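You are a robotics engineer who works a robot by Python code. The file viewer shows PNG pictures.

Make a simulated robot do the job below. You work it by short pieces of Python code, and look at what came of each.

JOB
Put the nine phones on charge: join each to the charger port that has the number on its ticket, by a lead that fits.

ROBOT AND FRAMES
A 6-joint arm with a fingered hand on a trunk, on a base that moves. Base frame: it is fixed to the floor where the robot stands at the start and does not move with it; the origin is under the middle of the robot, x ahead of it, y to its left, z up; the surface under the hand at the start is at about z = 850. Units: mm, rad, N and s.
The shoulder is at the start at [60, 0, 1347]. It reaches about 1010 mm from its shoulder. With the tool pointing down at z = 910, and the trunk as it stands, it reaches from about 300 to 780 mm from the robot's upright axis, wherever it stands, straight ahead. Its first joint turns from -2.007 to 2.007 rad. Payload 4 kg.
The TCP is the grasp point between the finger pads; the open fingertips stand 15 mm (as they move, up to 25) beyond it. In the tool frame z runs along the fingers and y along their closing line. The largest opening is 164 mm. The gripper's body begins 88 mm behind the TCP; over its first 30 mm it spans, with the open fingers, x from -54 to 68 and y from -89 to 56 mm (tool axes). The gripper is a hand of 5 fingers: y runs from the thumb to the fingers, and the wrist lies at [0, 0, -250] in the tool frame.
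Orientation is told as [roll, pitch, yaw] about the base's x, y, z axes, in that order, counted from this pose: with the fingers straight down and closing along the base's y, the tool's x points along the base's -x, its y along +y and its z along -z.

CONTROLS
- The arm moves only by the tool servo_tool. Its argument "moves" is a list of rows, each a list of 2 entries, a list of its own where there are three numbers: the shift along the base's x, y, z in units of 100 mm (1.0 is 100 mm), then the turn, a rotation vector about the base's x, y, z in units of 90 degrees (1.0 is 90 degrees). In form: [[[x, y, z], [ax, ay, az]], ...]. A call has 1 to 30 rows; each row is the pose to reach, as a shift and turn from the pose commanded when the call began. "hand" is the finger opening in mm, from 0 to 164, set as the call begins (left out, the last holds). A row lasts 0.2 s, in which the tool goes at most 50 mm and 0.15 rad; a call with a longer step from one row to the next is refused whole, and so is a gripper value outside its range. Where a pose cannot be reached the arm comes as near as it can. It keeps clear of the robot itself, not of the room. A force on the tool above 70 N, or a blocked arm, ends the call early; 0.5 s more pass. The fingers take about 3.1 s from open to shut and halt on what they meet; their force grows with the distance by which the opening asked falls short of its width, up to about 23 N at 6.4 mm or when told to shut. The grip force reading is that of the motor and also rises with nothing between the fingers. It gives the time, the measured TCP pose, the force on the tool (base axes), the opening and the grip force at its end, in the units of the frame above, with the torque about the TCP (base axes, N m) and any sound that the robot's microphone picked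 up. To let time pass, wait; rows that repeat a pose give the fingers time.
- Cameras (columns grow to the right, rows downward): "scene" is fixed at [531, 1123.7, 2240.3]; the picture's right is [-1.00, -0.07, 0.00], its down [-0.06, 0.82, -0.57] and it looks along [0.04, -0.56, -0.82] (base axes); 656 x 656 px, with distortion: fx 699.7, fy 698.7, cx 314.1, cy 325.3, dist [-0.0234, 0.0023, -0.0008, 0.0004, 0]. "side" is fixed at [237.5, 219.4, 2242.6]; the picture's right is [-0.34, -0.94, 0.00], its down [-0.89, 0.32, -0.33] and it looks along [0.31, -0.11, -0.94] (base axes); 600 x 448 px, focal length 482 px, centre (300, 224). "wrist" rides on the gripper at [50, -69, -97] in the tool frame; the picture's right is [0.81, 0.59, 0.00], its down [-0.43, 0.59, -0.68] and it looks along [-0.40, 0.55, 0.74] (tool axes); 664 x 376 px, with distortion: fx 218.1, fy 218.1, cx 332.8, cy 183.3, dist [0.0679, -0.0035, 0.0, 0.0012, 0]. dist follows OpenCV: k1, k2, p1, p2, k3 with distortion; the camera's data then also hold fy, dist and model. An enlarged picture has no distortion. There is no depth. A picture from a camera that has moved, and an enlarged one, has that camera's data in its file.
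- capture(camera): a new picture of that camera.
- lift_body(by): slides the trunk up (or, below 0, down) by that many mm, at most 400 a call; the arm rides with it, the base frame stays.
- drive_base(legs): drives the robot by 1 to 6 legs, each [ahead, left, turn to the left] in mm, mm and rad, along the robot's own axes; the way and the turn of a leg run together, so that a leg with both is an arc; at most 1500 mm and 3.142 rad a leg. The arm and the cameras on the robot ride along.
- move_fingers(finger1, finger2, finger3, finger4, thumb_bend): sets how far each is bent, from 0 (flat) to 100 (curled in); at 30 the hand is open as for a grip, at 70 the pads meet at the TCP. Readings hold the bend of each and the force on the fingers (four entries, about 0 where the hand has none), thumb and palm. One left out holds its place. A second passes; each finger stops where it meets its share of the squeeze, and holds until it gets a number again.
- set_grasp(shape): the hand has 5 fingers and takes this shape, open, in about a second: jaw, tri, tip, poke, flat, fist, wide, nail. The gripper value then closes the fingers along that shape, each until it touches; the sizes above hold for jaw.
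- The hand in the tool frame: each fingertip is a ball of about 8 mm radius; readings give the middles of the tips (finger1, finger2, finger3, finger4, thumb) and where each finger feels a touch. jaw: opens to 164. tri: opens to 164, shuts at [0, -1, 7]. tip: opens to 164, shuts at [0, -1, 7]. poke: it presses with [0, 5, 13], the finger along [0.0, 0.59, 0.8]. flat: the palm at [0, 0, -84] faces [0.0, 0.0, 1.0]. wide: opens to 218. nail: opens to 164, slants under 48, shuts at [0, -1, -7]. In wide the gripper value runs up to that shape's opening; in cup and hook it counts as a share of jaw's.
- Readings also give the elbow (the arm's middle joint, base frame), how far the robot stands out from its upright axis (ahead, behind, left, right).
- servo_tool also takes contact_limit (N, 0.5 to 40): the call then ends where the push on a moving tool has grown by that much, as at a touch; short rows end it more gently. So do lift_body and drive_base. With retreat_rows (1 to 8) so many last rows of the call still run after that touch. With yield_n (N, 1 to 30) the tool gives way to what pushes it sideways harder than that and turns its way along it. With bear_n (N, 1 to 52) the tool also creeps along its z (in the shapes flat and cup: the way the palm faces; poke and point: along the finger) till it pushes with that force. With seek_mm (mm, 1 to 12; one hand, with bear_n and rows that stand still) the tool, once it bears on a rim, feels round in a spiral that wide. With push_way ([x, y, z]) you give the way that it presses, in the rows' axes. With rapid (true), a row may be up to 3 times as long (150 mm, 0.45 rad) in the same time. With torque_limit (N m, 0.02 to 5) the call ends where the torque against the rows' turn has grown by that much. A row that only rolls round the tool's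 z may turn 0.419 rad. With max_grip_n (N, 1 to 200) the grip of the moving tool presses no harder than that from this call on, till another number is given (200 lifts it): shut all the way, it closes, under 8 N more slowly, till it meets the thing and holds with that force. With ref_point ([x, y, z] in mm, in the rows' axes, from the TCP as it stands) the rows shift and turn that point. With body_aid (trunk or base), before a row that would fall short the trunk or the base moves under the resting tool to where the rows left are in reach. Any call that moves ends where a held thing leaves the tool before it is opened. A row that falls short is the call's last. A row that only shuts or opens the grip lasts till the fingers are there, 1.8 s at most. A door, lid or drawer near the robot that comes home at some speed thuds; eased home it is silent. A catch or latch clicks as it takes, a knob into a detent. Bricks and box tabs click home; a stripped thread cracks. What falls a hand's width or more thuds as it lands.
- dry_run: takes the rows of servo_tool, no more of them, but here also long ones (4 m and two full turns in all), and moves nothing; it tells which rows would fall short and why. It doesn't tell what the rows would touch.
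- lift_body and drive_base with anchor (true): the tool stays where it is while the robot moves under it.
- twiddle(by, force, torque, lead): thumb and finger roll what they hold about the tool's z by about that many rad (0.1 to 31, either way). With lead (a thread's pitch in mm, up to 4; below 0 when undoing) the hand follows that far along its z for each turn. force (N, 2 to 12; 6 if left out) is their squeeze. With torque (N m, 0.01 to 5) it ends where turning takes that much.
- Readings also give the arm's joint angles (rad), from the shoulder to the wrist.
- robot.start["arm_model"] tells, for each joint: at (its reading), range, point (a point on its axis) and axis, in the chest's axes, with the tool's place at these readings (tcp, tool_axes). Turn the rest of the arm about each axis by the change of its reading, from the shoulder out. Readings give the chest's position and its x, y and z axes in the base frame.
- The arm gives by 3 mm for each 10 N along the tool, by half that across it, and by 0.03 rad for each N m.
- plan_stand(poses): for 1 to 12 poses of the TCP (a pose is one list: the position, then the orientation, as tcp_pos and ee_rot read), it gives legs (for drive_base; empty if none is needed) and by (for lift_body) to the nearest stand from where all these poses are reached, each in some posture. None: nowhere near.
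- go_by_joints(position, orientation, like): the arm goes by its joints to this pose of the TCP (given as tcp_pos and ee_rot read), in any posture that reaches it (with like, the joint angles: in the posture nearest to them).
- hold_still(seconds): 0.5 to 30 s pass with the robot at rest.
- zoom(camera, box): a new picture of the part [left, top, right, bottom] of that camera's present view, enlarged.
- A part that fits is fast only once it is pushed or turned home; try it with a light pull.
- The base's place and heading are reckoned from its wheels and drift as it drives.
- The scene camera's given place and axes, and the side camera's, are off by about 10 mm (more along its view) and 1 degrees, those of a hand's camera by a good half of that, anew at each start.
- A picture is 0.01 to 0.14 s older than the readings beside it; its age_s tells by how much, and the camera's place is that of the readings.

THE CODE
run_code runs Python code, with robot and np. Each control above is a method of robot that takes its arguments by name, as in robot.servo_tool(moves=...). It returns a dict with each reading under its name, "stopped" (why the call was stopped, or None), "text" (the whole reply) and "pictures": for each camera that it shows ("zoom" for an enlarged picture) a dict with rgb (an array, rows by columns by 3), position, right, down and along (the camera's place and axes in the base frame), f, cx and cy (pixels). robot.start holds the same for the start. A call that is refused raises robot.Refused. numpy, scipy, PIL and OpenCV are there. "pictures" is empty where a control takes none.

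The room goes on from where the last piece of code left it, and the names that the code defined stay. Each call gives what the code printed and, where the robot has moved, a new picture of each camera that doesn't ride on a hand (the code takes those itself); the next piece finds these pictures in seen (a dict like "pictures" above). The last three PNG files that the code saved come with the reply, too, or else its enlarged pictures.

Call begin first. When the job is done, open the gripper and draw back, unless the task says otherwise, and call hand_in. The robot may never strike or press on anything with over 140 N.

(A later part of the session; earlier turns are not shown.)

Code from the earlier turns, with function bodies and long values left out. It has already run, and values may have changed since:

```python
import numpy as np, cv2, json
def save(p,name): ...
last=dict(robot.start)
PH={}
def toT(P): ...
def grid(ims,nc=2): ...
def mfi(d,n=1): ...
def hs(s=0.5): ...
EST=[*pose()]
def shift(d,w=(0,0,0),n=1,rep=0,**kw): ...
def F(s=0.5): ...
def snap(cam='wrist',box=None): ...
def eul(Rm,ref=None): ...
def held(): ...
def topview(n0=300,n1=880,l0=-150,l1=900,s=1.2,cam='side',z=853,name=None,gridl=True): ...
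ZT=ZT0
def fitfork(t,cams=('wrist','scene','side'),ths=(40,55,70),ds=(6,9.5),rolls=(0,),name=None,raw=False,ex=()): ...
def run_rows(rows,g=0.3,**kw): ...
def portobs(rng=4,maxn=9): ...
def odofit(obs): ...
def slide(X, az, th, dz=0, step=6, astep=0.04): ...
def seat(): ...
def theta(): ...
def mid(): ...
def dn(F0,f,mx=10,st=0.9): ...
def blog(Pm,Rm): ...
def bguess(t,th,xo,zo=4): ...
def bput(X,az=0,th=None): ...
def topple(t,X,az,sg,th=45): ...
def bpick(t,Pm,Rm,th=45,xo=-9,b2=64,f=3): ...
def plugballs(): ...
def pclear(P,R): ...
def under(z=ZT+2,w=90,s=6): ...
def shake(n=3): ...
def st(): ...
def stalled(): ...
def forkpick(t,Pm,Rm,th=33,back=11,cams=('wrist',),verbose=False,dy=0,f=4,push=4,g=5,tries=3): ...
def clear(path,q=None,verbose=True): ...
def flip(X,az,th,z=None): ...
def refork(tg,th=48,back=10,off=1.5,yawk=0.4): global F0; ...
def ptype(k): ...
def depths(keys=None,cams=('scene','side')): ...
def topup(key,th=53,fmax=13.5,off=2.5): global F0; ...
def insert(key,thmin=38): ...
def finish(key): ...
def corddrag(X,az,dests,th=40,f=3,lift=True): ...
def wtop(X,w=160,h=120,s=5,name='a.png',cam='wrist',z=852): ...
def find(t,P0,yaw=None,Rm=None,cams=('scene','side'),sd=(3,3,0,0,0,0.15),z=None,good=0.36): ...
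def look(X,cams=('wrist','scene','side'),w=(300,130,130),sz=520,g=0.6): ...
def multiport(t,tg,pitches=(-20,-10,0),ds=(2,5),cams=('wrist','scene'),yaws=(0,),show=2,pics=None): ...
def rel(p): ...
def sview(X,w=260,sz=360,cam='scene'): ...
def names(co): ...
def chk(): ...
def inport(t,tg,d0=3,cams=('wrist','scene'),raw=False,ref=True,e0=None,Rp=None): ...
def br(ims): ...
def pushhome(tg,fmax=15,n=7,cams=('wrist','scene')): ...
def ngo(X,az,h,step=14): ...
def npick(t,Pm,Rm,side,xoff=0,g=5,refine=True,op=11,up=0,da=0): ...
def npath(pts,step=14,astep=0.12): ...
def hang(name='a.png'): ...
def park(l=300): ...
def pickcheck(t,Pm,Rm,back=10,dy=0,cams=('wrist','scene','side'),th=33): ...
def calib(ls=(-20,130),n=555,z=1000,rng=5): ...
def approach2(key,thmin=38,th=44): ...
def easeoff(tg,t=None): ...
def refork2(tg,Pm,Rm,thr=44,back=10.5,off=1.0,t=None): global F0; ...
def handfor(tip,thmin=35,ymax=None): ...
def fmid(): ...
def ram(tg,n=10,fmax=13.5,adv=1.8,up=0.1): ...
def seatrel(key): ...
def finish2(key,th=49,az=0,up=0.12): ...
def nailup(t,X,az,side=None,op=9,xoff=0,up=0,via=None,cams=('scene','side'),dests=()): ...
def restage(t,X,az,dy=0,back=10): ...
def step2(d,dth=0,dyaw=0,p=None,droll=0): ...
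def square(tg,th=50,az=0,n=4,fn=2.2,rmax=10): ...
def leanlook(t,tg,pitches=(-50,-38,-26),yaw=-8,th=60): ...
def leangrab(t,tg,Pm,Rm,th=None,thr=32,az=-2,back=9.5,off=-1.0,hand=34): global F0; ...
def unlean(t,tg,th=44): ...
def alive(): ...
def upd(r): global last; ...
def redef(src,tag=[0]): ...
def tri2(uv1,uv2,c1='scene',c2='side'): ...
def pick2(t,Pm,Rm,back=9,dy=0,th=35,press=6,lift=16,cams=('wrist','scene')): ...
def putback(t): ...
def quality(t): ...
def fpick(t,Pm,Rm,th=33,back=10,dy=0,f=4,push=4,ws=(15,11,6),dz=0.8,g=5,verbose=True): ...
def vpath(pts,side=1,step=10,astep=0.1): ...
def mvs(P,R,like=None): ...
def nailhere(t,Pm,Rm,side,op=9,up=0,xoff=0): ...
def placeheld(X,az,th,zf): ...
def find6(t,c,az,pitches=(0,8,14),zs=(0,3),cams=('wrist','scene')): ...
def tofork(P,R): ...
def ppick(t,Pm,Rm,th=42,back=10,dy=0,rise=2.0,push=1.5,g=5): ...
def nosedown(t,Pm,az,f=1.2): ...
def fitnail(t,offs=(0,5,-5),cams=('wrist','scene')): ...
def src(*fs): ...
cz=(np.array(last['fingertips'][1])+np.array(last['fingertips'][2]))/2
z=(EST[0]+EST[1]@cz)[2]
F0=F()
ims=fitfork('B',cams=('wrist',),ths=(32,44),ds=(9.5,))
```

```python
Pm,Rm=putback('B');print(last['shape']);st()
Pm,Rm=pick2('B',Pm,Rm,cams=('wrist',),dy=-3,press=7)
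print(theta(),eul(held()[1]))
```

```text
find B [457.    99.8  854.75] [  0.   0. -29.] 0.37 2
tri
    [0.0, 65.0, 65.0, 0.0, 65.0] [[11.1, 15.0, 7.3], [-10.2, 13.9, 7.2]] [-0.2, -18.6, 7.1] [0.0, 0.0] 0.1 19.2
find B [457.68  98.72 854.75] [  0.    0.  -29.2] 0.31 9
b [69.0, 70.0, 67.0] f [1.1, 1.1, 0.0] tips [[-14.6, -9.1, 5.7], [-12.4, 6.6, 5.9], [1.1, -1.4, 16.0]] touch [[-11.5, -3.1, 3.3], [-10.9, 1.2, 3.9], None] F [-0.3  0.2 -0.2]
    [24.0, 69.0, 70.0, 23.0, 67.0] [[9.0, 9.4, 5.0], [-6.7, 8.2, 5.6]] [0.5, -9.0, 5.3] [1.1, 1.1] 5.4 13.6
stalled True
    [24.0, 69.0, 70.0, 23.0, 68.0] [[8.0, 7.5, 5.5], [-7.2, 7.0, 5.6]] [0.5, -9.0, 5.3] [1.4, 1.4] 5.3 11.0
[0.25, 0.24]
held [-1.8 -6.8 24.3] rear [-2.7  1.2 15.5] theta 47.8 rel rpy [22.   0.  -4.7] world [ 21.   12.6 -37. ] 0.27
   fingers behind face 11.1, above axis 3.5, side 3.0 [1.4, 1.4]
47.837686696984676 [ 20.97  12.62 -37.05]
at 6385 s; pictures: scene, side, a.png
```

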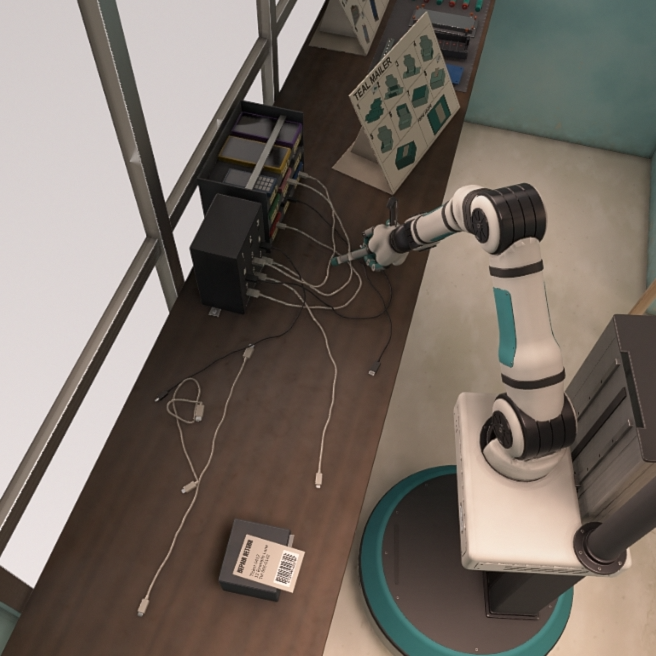

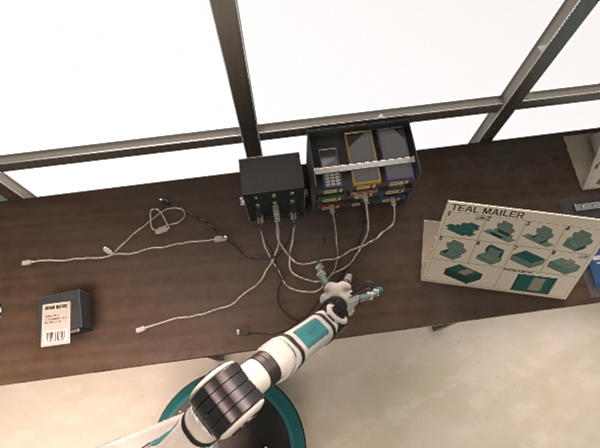

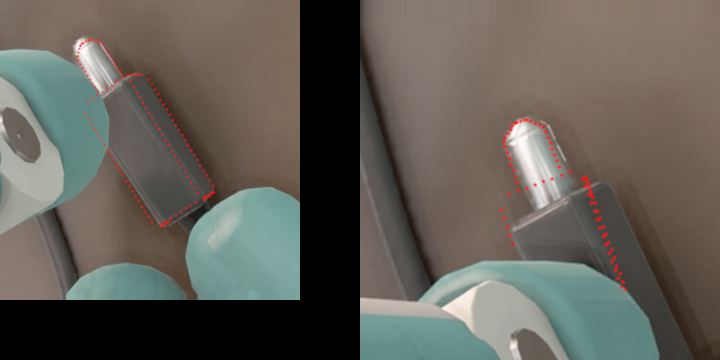

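```python
redef('''
def fitwide(t,cams=('wrist',),ths=(22,34,46),yaws=(-8,4),rolls=(-30,0,30),d=8,show=('scene',)):
    c=EST[0]+EST[1]@[0,-10,25];pics=[zat(c,{'wrist':70,'scene':28,'side':28}[k],k) for k in cams];bl=wballs()[:-2];res=[]
    for th in ths:
        for yw in yaws:
            for ro in rolls:
                p,r=forkguess(t,th,d,ro,yw)
                P2,R2,sc,mu=fitplug(pics,DIM[t],EST[0]+EST[1]@p,EST[1]@r,(1.5,1.5,1.5,0.25,0.1,0.08),balls=bl,levels=(1.0,0.5,0.25),N=160,prior=0.002);res.append((sc,P2,R2))
    res.sort(key=lambda x:-x[0])
    for sc,P2,R2 in res[1:3]: sethold(t,P2,R2);hinfo(sc);seat()
    P2,R2,sc,mu=fitplug(pics,DIM[t],res[0][1],res[0][2],(0.6,0.6,0.7,0.07,0.04,0.03),balls=bl,levels=(0.4,0.25,0.18),N=350,prior=0.001);sethold(t,P2,R2);hinfo(sc);seat()
    pics+=[zat(c,28,k) for k in show if k not in cams]
    return showfit(t,pics,P2,R2,(),None,False)
''')
ims=fitwide('B');st()
save(grid(br(ims+look(held()[0],cams=('wrist','scene',),w=(370,200,),sz=360))),'a.png')
```

```text
held [ 2.3 -6.9 18. ] rear [ 0.8  3.5 12.3] theta 28.8 rel rpy [38.  0. -7.] world [ 38.8  -6.3 -39.3] 0.47
   fingers behind face 6.5, above axis 3.4, side -2.2 [1.4, 1.4]
held [ 3.5 -8.1 14.8] rear [1.8 2.6 9.8] theta 25.2 rel rpy [ 2.2  0.  -8.1] world [  3.7  -9.9 -40.5] 0.47
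   fingers behind face 6.1, above axis 1.8, side -0.6 [1.4, 1.4]
held [ 2.6 -7.3 17.1] rear [ 1.   3.3 11.7] theta 26.8 rel rpy [-2.3  0.  -7.6] world [ -1.1  -8.3 -40. ] 0.44
   fingers behind face 6.3, above axis 3.7, side 0.4 [1.4, 1.4]
    [24.0, 69.0, 70.0, 23.0, 68.0] [[8.0, 7.5, 5.5], [-7.2, 7.0, 5.6]] [0.5, -9.0, 5.3] [1.4, 1.4] 5.3 11.0
at 6385 s; pictures: a.png
```

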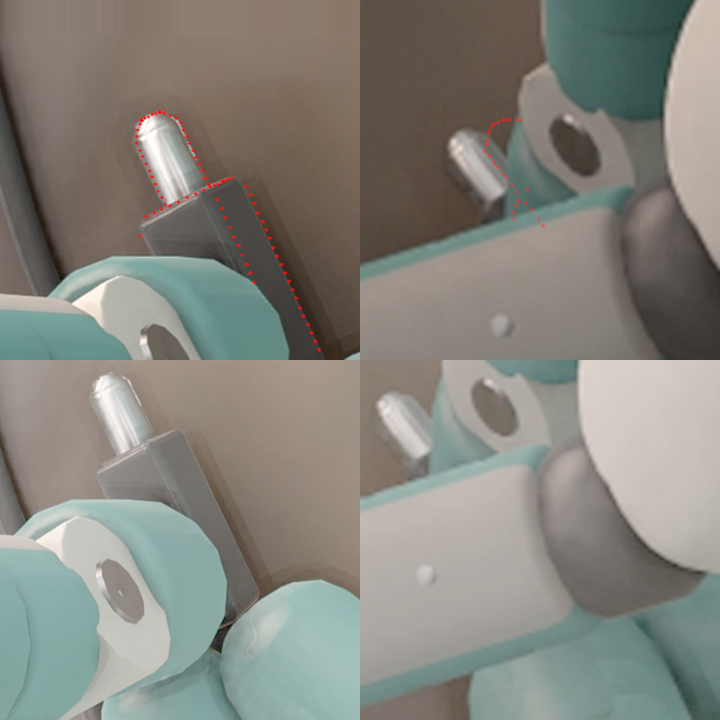

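```python
slide((475,85),-10,42,dz=25,step=5);st()
slide((492,65),5,43,dz=35,step=5);st()
ims=fitfork('B',cams=('wrist',),ths=(22,34),ds=(7,),rolls=(0,30));seat()
redef('''
def driveA(dn,dl):
    h=last['robot x, y, heading'][2];v=Rz(-h)@frT([dn,dl,0])
    r=upd(robot.drive_base(legs=[[float(v[0]),float(v[1]),0.0]],anchor=True));fuse(reset=True);print(r['stopped'],toT(np.r_[r['robot x, y, heading'][:2],0]),toT(EST[0]),heard(r));return r
''')
if min(last['finger forces'][1:3])>0.8:
    driveA(0,-325);hs();st()
    ims+=fitfork('B',cams=('wrist',),ths=(22,34),ds=(7,),rolls=(0,30));seat()
save(grid(br(ims)),'a.png');print(np.round(last['joint angles'],2))
```

```text
slide [475.7  85.4 885.2] [0.0, 1.4, 1.1, 0.0, 0.0]
    [24.0, 69.0, 70.0, 24.0, 68.0] [[8.0, 7.5, 5.5], [-7.2, 7.0, 5.6]] [0.5, -9.0, 5.3] [1.4, 1.1] 5.1 10.8
slide [492.   65.5 919.9] [0.0, 1.3, 1.2, 0.0, 0.0]
    [24.0, 70.0, 70.0, 24.0, 68.0] [[7.5, 8.6, 5.3], [-7.2, 7.0, 5.6]] [0.5, -9.0, 5.3] [1.3, 1.2] 5.2 10.8
[0.52, 0.49, 0.38, 0.35]
held [ 2.6 -6.4 19.9] rear [ 0.5  4.2 14.6] theta 26.7 rel rpy [ 41.5   0.  -10.1] world [ 44.5 -15.9  -5.5] 0.53
   fingers behind face 7.3, above axis 5.5, side -3.6 [1.3, 1.2]
None [-10.64 253.26   0.  ] [493.71  63.89 932.64] []
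    [24.0, 70.0, 70.0, 24.0, 68.0] [[7.5, 8.6, 5.3], [-7.2, 7.0, 5.6]] [0.5, -9.0, 5.3] [1.2, 1.3] 5.3 10.8
[0.47, 0.46, 0.29, 0.22]
held [ 3.3 -6.9 19.2] rear [ 1.5  3.2 12.9] theta 32.0 rel rpy [39.4  0.  -8.6] world [ 41.  -10.7  -3.3] 0.47
   fingers behind face 8.0, above axis 2.9, side -2.6 [1.2, 1.3]
[ 0.91  0.28  0.    2.39 -1.34 -0.51 -2.44]
at 6398 s; pictures: scene, side, a.png
```

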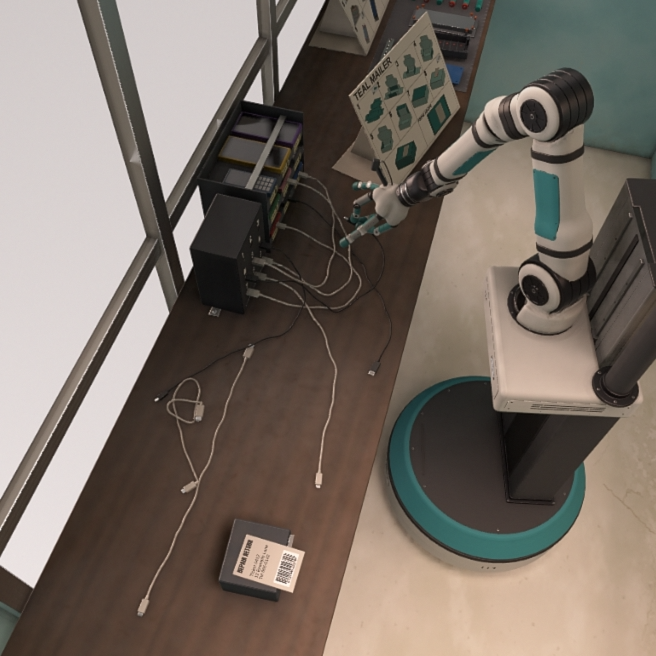

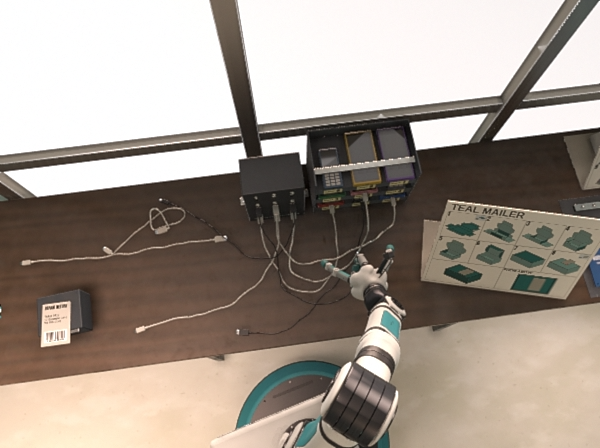

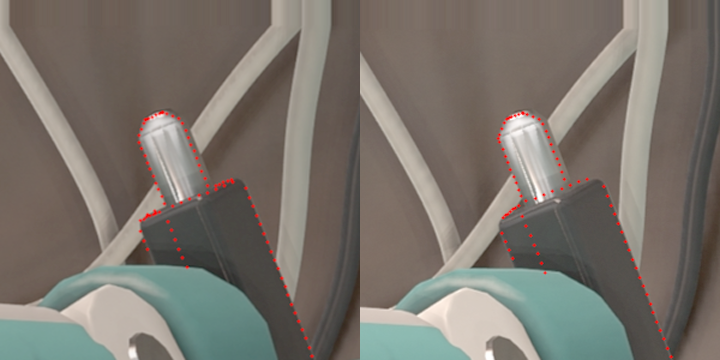

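```python
tg=PH[4];print(toT(tg))
slide((545,10),5,44,dz=55,step=6);st()
slide((590,-75),6,44,dz=0,step=6);st()
o=portobs(8);print([x[3] for x in o])
if len(o)>=2: odofit(o)
ims=fitfork('B',cams=('wrist',),ths=(22,32),ds=(7,),rolls=(5,));seat()
save(grid(br(ims+look(held()[0],cams=('scene','side'),w=(200,200),sz=360))),'a.png');print(np.round(last['joint angles'],2))
```

```text
[693.67 -80.12 966.74]
slide [544.4  10.  975.2] [0.1, 1.4, 1.5, 0.0, 0.1]
    [24.0, 69.0, 70.0, 24.0, 68.0] [[7.5, 8.6, 5.3], [-7.2, 7.0, 5.6]] [0.5, -9.0, 5.3] [1.4, 1.5] 5.1 10.8
slide [589.9 -74.9 974.7] [0.1, 1.5, 1.2, 0.1, 0.0]
    [24.0, 69.0, 70.0, 24.0, 68.0] [[7.1, 8.9, 4.6], [-7.2, 7.0, 5.6]] [0.5, -9.0, 5.3] [1.5, 1.2] 5.0 10.8
[('p', 8), ('p', 3)]
2 odo [-0.78 -3.43 -0.4 ] -0.9 mrad rms 0.07
[0.07, 0.06]
held [-1.3 -8.5 17.6] rear [-1.5  2.2 12.3] theta 26.3 rel rpy [18.4 -0.  -1. ] world [ 18.8 -17.7   4.8] 0.05
   fingers behind face 8.3, above axis 4.2, side 0.3 [1.5, 1.2]
[ 1.01  0.49  0.    1.86 -1.92 -0.61 -1.86]
at 6407 s; pictures: scene, side, a.png
```

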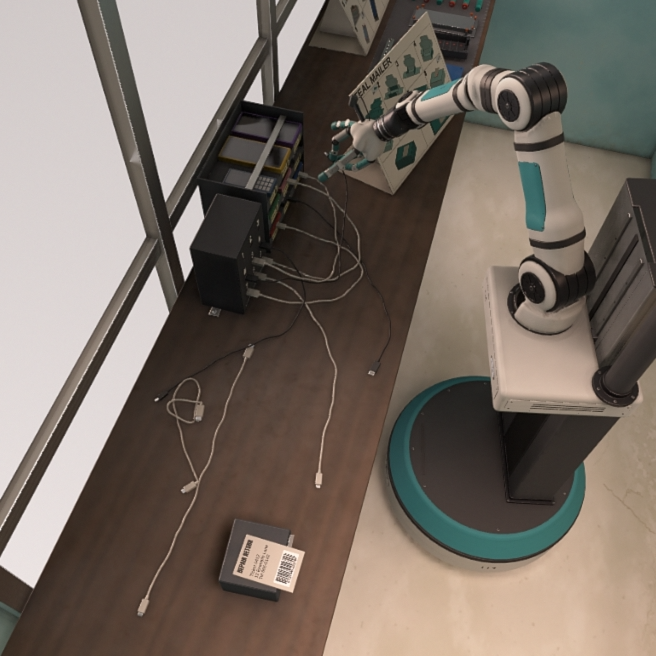

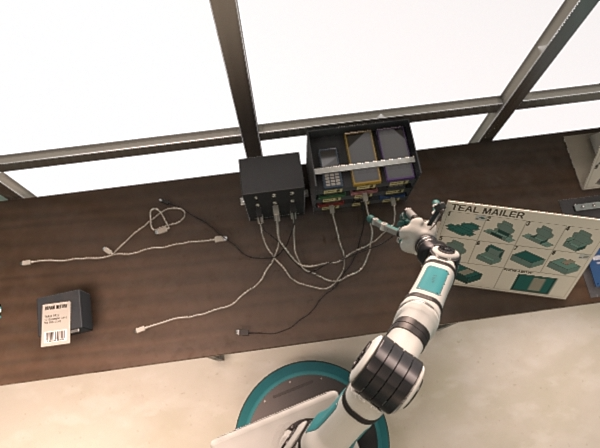

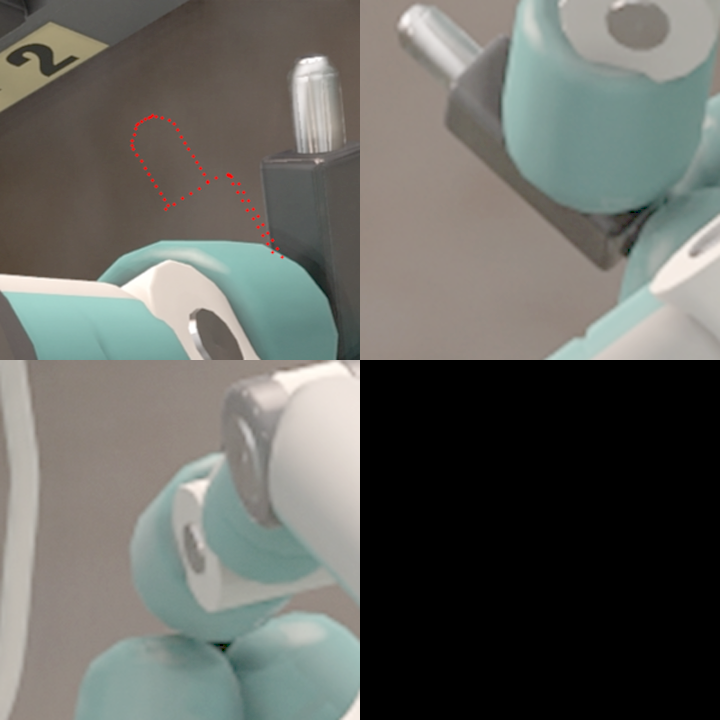

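```python
ims=fitwide('B',ths=(15,25),yaws=(-20,-30),rolls=(0,-20,20));st()
save(grid(br(ims)),'a.png');topview(400,720,-180,380,s=1.8,cam='scene',name='b.png');topview(400,720,-180,380,s=1.8,cam='side',name='c.png');print(toT(F(1.0)))
```

```text
held [ 8.1 -6.4 17.7] rear [ 2.4  3.3 13.6] theta 22.7 rel rpy [-45.5  -0.  -28.3] world [-35.  -18.6 -24.1] 0.46
   fingers behind face 7.8, above axis 3.2, side 5.3 [1.5, 1.2]
held [ 7.9 -6.1 18.9] rear [ 2.3  3.7 14.9] theta 22.8 rel rpy [-15.    0.  -28.2] world [ -4.6 -18.6 -24. ] 0.46
   fingers behind face 7.9, above axis 6.7, side 3.4 [1.5, 1.2]
held [ 7.9 -6.2 18.1] rear [ 2.4  3.3 13.4] theta 26.8 rel rpy [ 41.6  -0.  -27.5] world [ 49.8 -15.2 -22.7] 0.48
   fingers behind face 8.1, above axis 4.9, side -2.4 [1.5, 1.2]
    [24.0, 69.0, 70.0, 24.0, 68.0] [[7.1, 8.9, 4.6], [-7.2, 7.0, 5.6]] [0.5, -9.0, 5.3] [1.5, 1.2] 5.0 10.8
[-0.21 -0.12 -0.06]
at 6408 s; pictures: scene, side, a.png, b.png, c.png
```

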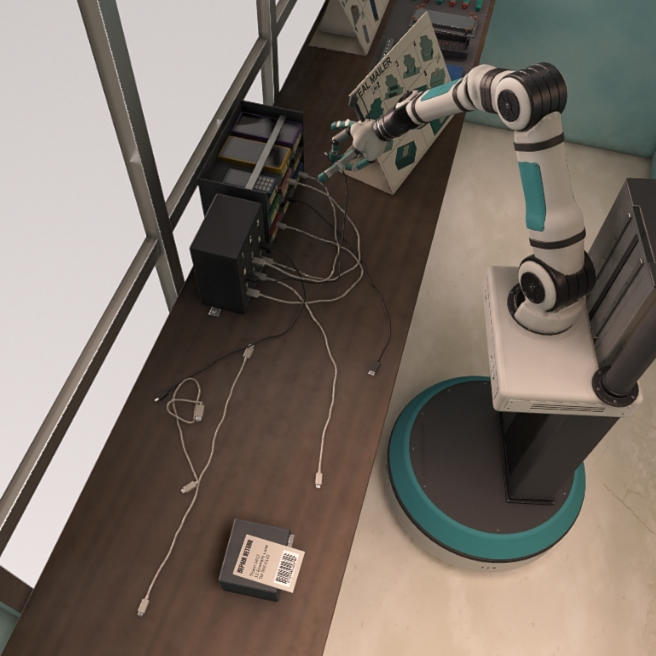

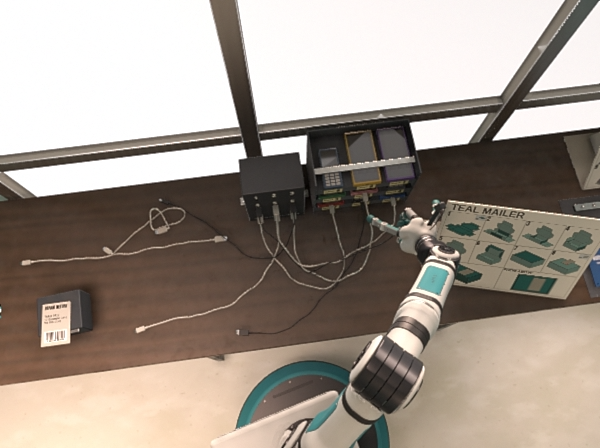

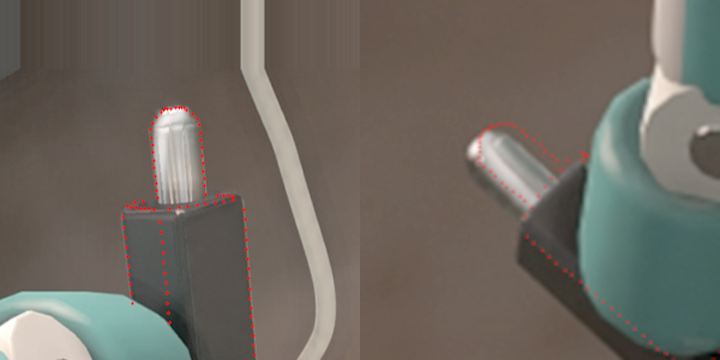

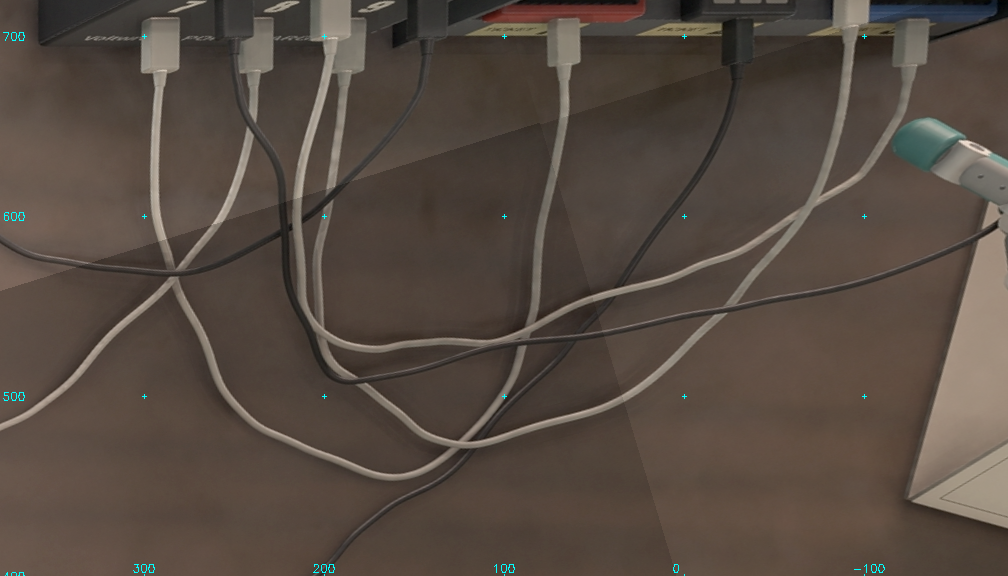

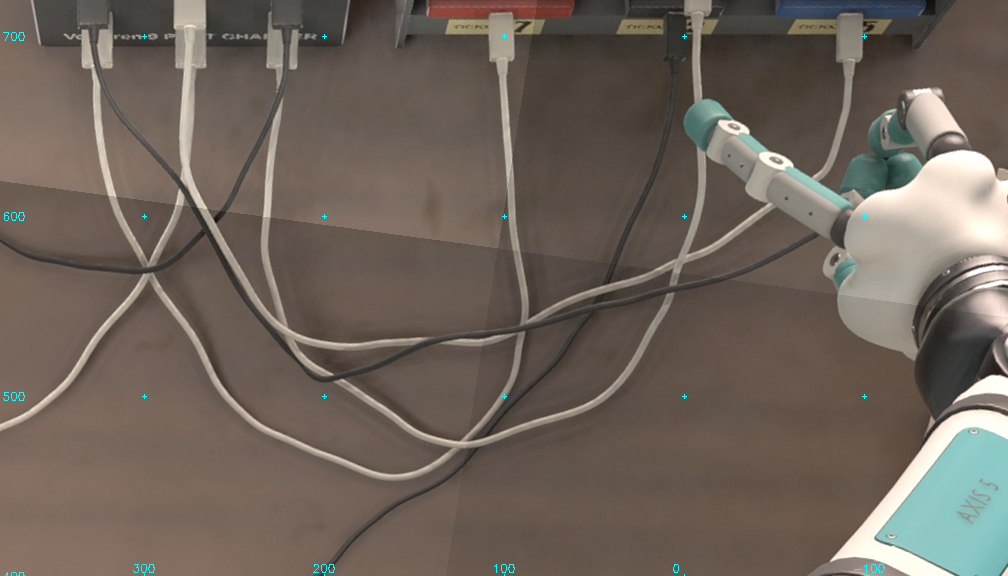

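```python
slide((530,0),6,44,dz=-20,step=6);slide((470,25),6,42,dz=-65,step=6);st()
ims=fitwide('B',ths=(15,25),yaws=(-15,-28),rolls=(0,),show=())
for b in(45,55):
    upd(robot.move_fingers(finger1=b,finger4=b));hs();print(last['bend'],last['fingertips'],last['finger forces'])
ims+=look(held()[0],cams=('wrist','scene','side'),w=(370,200,200),sz=360)
save(grid(br(ims)),'a.png')
```

```text
slide [530.   -0.1 954.8] [0.0, 1.4, 1.3, 0.0, 0.0]
slide [469.6  25.2 890. ] [0.0, 1.3, 1.3, 0.0, 0.1]
    [24.0, 69.0, 70.0, 24.0, 68.0] [[7.1, 8.9, 4.6], [-7.2, 7.0, 5.6]] [0.5, -9.0, 5.3] [1.3, 1.3] 4.6 10.8
held [ 9.  -8.1 15.3] rear [ 3.1  2.2 13.4] theta 10.2 rel rpy [-15.7  -0.  -29.6] world [  1.5 -27.5 -27.9] 0.42
   fingers behind face 7.8, above axis 6.7, side 2.7 [1.3, 1.3]
held [ 4.7 -9.9 17.7] rear [-0.9  0.  14. ] theta 20.3 rel rpy [ 12.8   0.  -28. ] world [ 23.5 -19.3 -23.9] 0.2
   fingers behind face 8.9, above axis 6.7, side 4.3 [1.3, 1.3]
held [ 7.5 -6.  19.5] rear [ 1.8  3.9 15.9] theta 20.3 rel rpy [-21.8  -0.  -28.3] world [-11.1 -19.4 -24.2] 0.41
   fingers behind face 7.5, above axis 7.4, side 5.0 [1.3, 1.3]
[31.0, 69.0, 70.0, 31.0, 68.0] [[83.1, -27.4, 6.5], [7.1, 8.9, 4.6], [-7.2, 7.0, 5.6], [-83.3, -26.7, 7.3], [0.5, -9.0, 5.3]] [0.0, 1.3, 1.3, 0.0, 0.1, 0.0]
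[36.0, 69.0, 70.0, 36.0, 68.0] [[73.8, -24.4, 10.5], [7.1, 8.9, 4.6], [-7.2, 7.0, 5.6], [-73.6, -23.6, 10.6], [0.5, -9.0, 5.3]] [0.0, 1.3, 1.4, 0.0, 0.0, 0.1]
at 6419 s; pictures: scene, side, a.png
```

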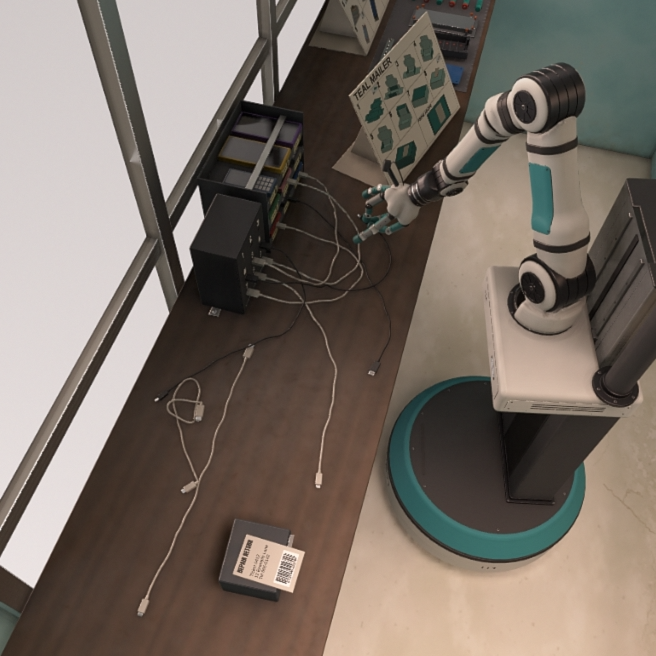

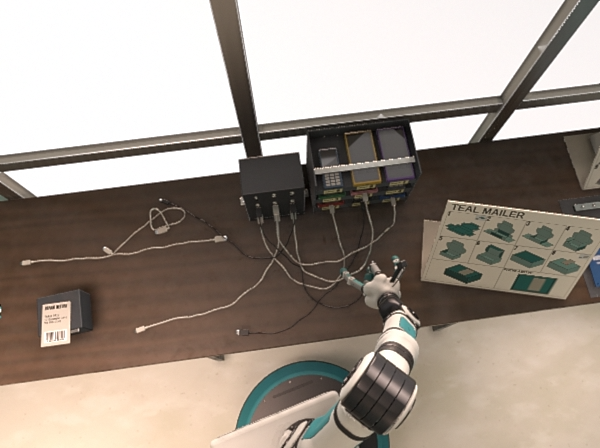

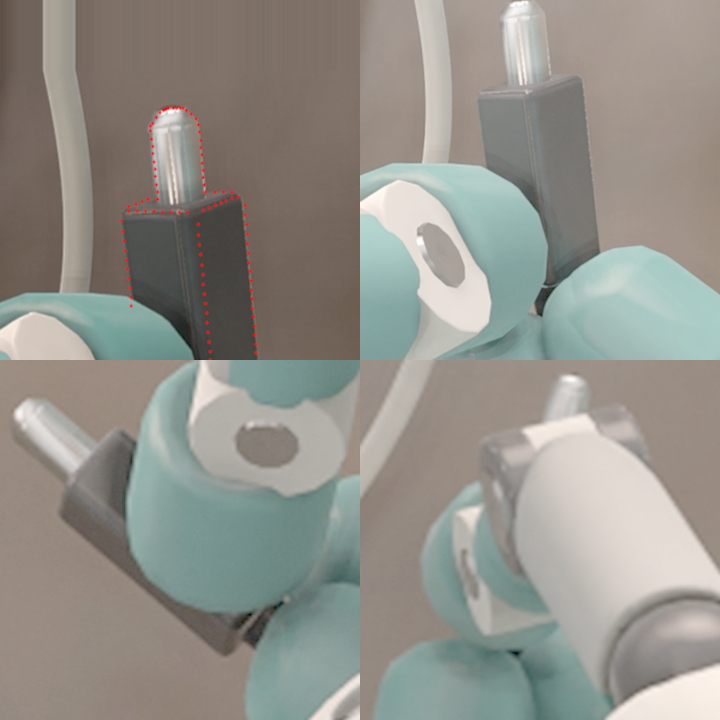

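```python
for k in range(8):
    upd(robot.move_fingers(finger1=60,finger4=60))
    print(last['bend'],last['fingertips'][0],last['fingertips'][3],last['finger forces'])
    if min(last['bend'][0],last['bend'][3])>=59: break
hs();print(last['bend'],last['fingertips'],last['finger forces'])
ims=look(held()[0],cams=('wrist','scene','side'),w=(370,200,200),sz=360)+[cv2.resize(snap()['rgb'][8:368,150:510],(360,360))]
save(grid(br(ims)),'a.png')
```

```text
[39.0, 69.0, 70.0, 40.0, 67.0] [65.5, -22.1, 12.1] [-66.6, -21.1, 10.9] [0.0, 1.3, 1.3, 0.1, 0.0, 0.0]
[44.0, 69.0, 70.0, 44.0, 67.0] [57.0, -19.0, 11.3] [-56.4, -18.1, 12.0] [0.1, 1.3, 1.3, 0.1, 0.0, 0.0]
[48.0, 69.0, 70.0, 48.0, 67.0] [47.6, -15.2, 12.4] [-48.1, -15.0, 12.3] [0.1, 1.3, 1.4, 0.1, 0.1, 0.0]
[53.0, 69.0, 70.0, 53.0, 67.0] [38.5, -12.5, 11.3] [-38.8, -12.8, 10.4] [0.1, 1.2, 1.2, 0.1, 0.0, 0.1]
[58.0, 69.0, 70.0, 58.0, 67.0] [30.9, -10.4, 8.0] [-29.6, -8.6, 7.2] [0.0, 1.4, 1.3, 0.0, 0.0, 0.0]
[60.0, 69.0, 70.0, 60.0, 67.0] [27.1, -9.4, 6.4] [-27.3, -9.0, 5.9] [0.0, 1.2, 1.3, 0.1, 0.1, 0.0]
[60.0, 69.0, 70.0, 60.0, 67.0] [[27.1, -9.4, 6.4], [7.1, 8.9, 4.6], [-7.2, 7.0, 5.6], [-27.3, -9.0, 5.9], [0.3, -8.1, 3.7]] [0.0, 1.4, 1.2, 0.0, 0.1, 0.0]
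at 6425 s; pictures: scene, side, a.png
```

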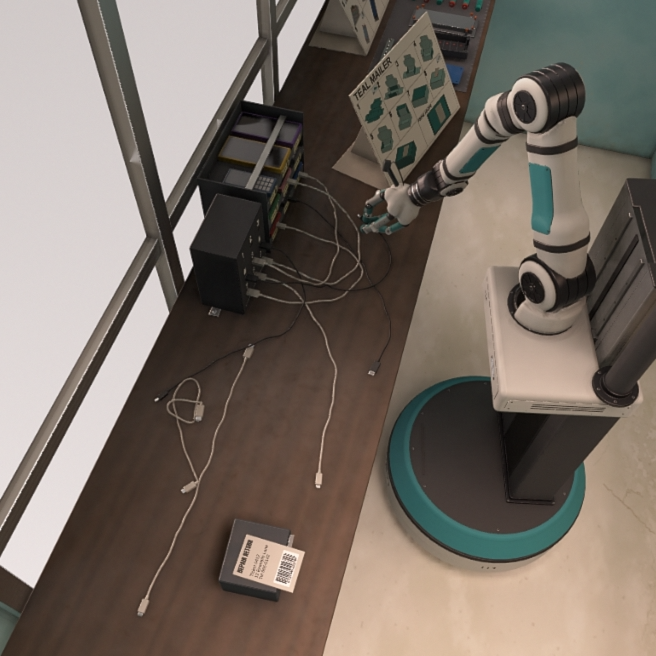

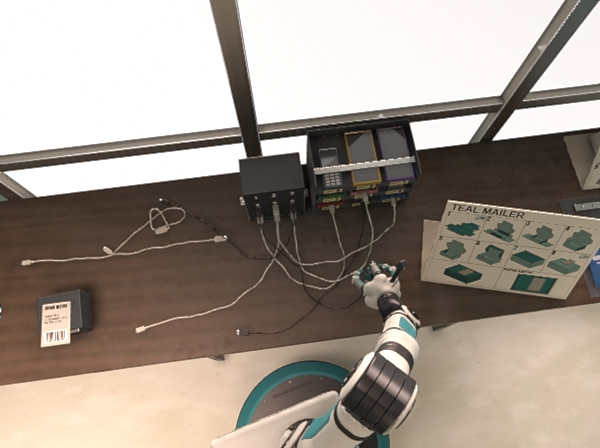

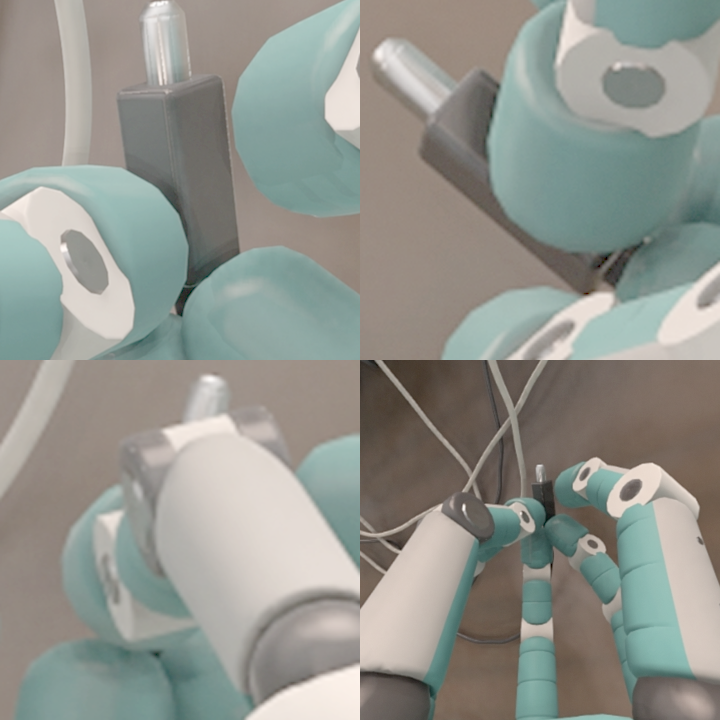

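```python
ims=[]
for b in(63,65,67):
    upd(robot.move_fingers(finger1=b));print(last['bend'],last['fingertips'][0],last['finger forces'],last['touch'][0])
    ims+=look(held()[0],cams=('wrist','scene'),w=(370,200),sz=360)
save(grid(br(ims),2),'a.png')
```

```text
[61.0, 69.0, 70.0, 60.0, 67.0] [23.9, -7.9, 6.8] [0.1, 1.3, 1.3, 0.0, 0.0, 0.1] None
[63.0, 69.0, 70.0, 60.0, 67.0] [22.2, -7.1, 6.6] [0.1, 1.3, 1.3, 0.0, 0.0, 0.0] None
[65.0, 69.0, 70.0, 60.0, 68.0] [18.3, -5.9, 6.8] [0.0, 1.3, 1.2, 0.0, 0.0, 0.0] None
at 6428 s; pictures: scene, side, a.png
```

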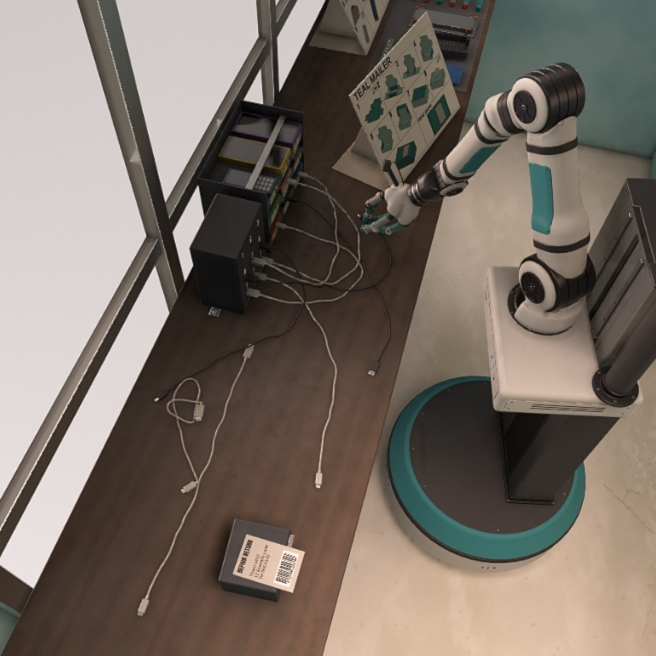

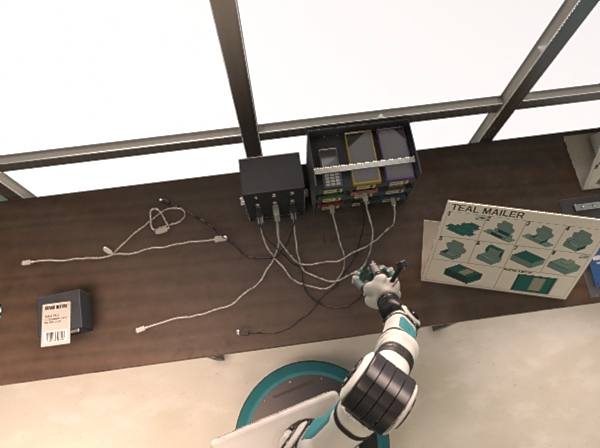

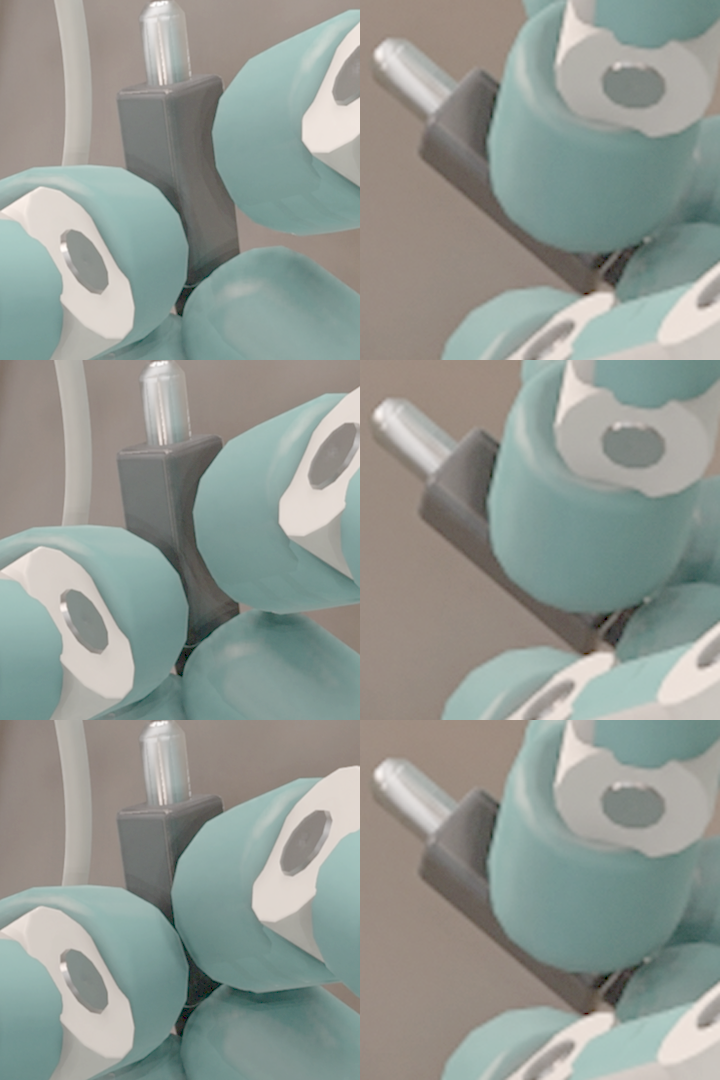

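```python
ims=[]
for b in(68,69,70):
    upd(robot.move_fingers(finger1=b));hs();print(last['bend'],last['fingertips'][0],last['finger forces'],last['touch'][0])
    ims+=look(held()[0],cams=('wrist','scene','side'),w=(370,200,200),sz=360)
save(grid(br(ims),3),'a.png')
```

```text
[66.0, 69.0, 70.0, 60.0, 68.0] [15.2, -5.0, 6.6] [0.0, 1.4, 1.4, 0.1, 0.0, 0.0] None
[66.0, 69.0, 70.0, 60.0, 68.0] [14.1, -3.5, 7.1] [0.0, 1.5, 1.3, 0.0, 0.0, 0.1] None
[66.0, 69.0, 70.0, 60.0, 68.0] [14.1, -3.5, 7.1] [0.1, 1.4, 1.2, 0.0, 0.0, 0.1] None
at 6432 s; pictures: scene, side, a.png
```

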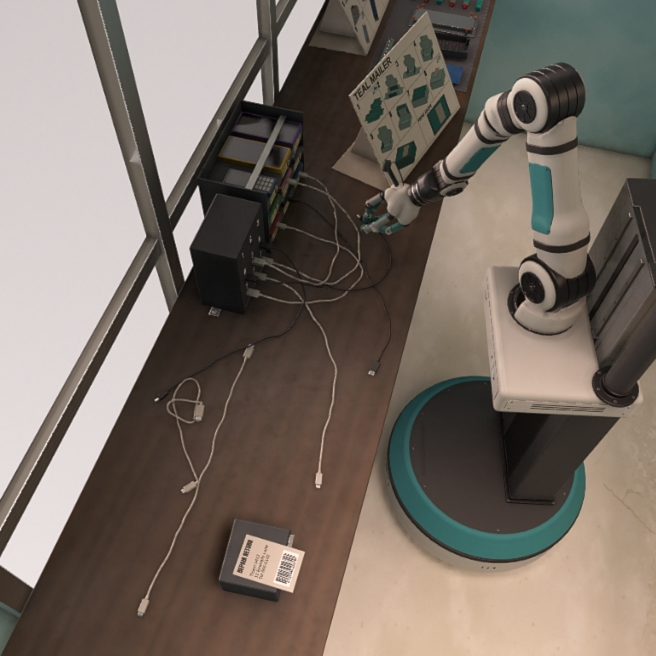

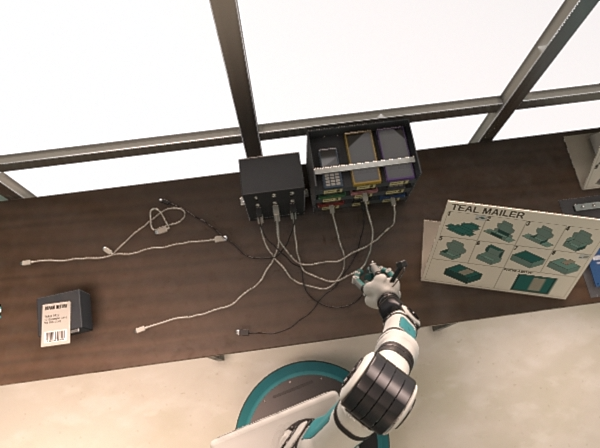

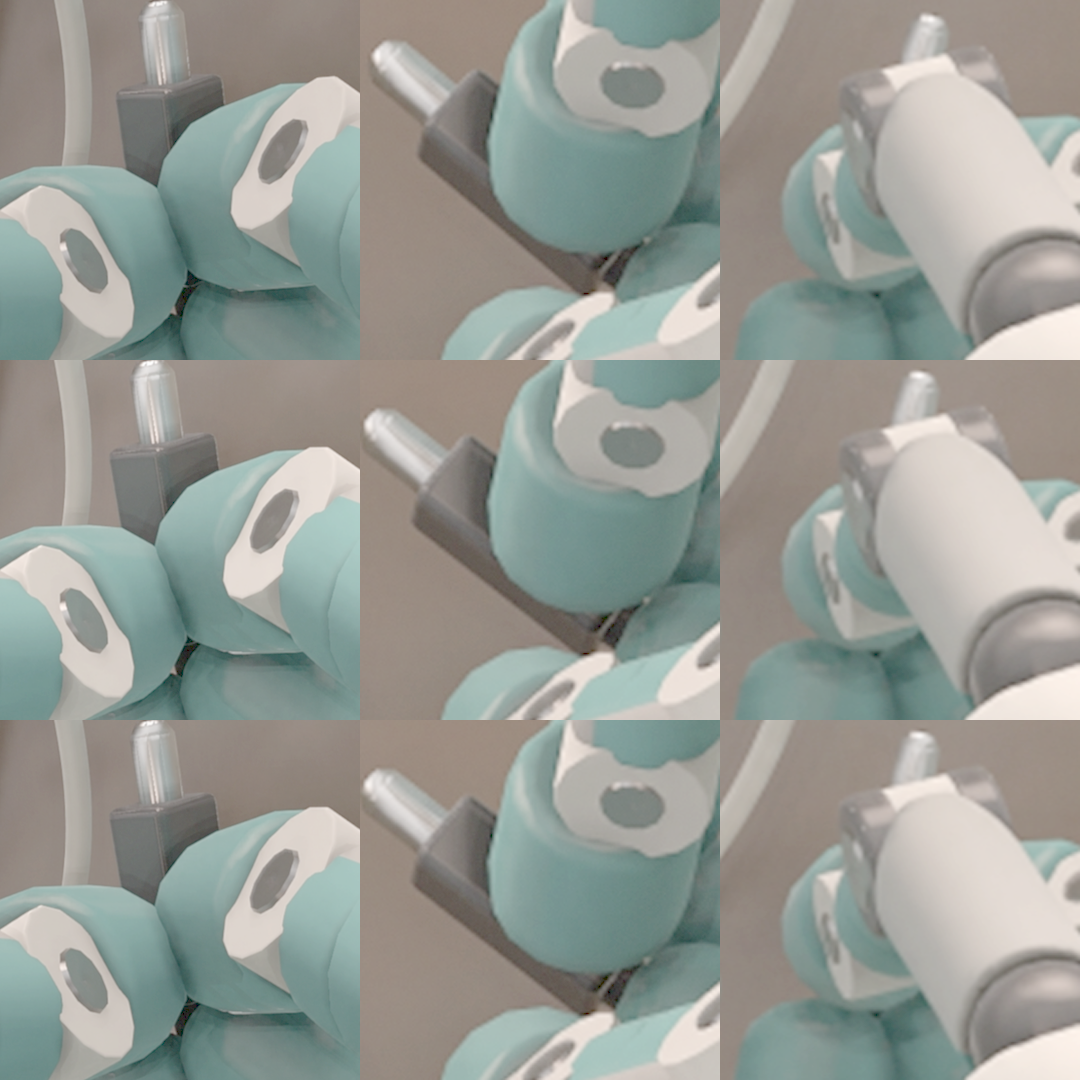

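```python
ims=[]
for kw in(dict(thumb_bend=63),dict(finger1=69),dict(finger4=66)):
    for k in range(2): upd(robot.move_fingers(**kw))
    print(last['bend'],last['fingertips'],last['finger forces'],last['touch'])
    ims+=look(held()[0],cams=('wrist','scene','side'),w=(370,200,200),sz=360)
save(grid(br(ims),3),'a.png')
```

```text
[67.0, 69.0, 70.0, 60.0, 63.0] [[12.4, -4.8, 7.6], [7.1, 8.9, 4.6], [-7.2, 7.0, 5.6], [-27.3, -9.0, 5.9], [-0.8, -21.4, 7.3]] [0.0, 1.3, 1.0, 0.0, 0.0, 0.0] [None, [3.9, 8.1, 9.5], [-1.9, 7.6, 12.2], None, None]
[68.0, 69.0, 70.0, 60.0, 63.0] [[10.4, -4.3, 8.2], [7.1, 8.9, 4.6], [-7.2, 7.0, 5.6], [-27.3, -9.0, 5.9], [-0.8, -21.4, 7.3]] [0.0, 0.0, 1.1, 0.1, 0.1, 0.1] [None, None, [-2.1, 8.1, 12.2], None, None]
[68.0, 69.0, 70.0, 64.0, 63.0] [[10.4, -4.3, 8.2], [7.1, 8.9, 4.6], [-7.2, 7.0, 5.6], [-18.9, -5.5, 7.2], [-0.8, -21.4, 7.3]] [0.1, 0.0, 1.1, 0.1, 0.1, 0.0] [None, None, [-2.2, 8.3, 11.5], None, None]
at 6437 s; pictures: scene, side, a.png
```

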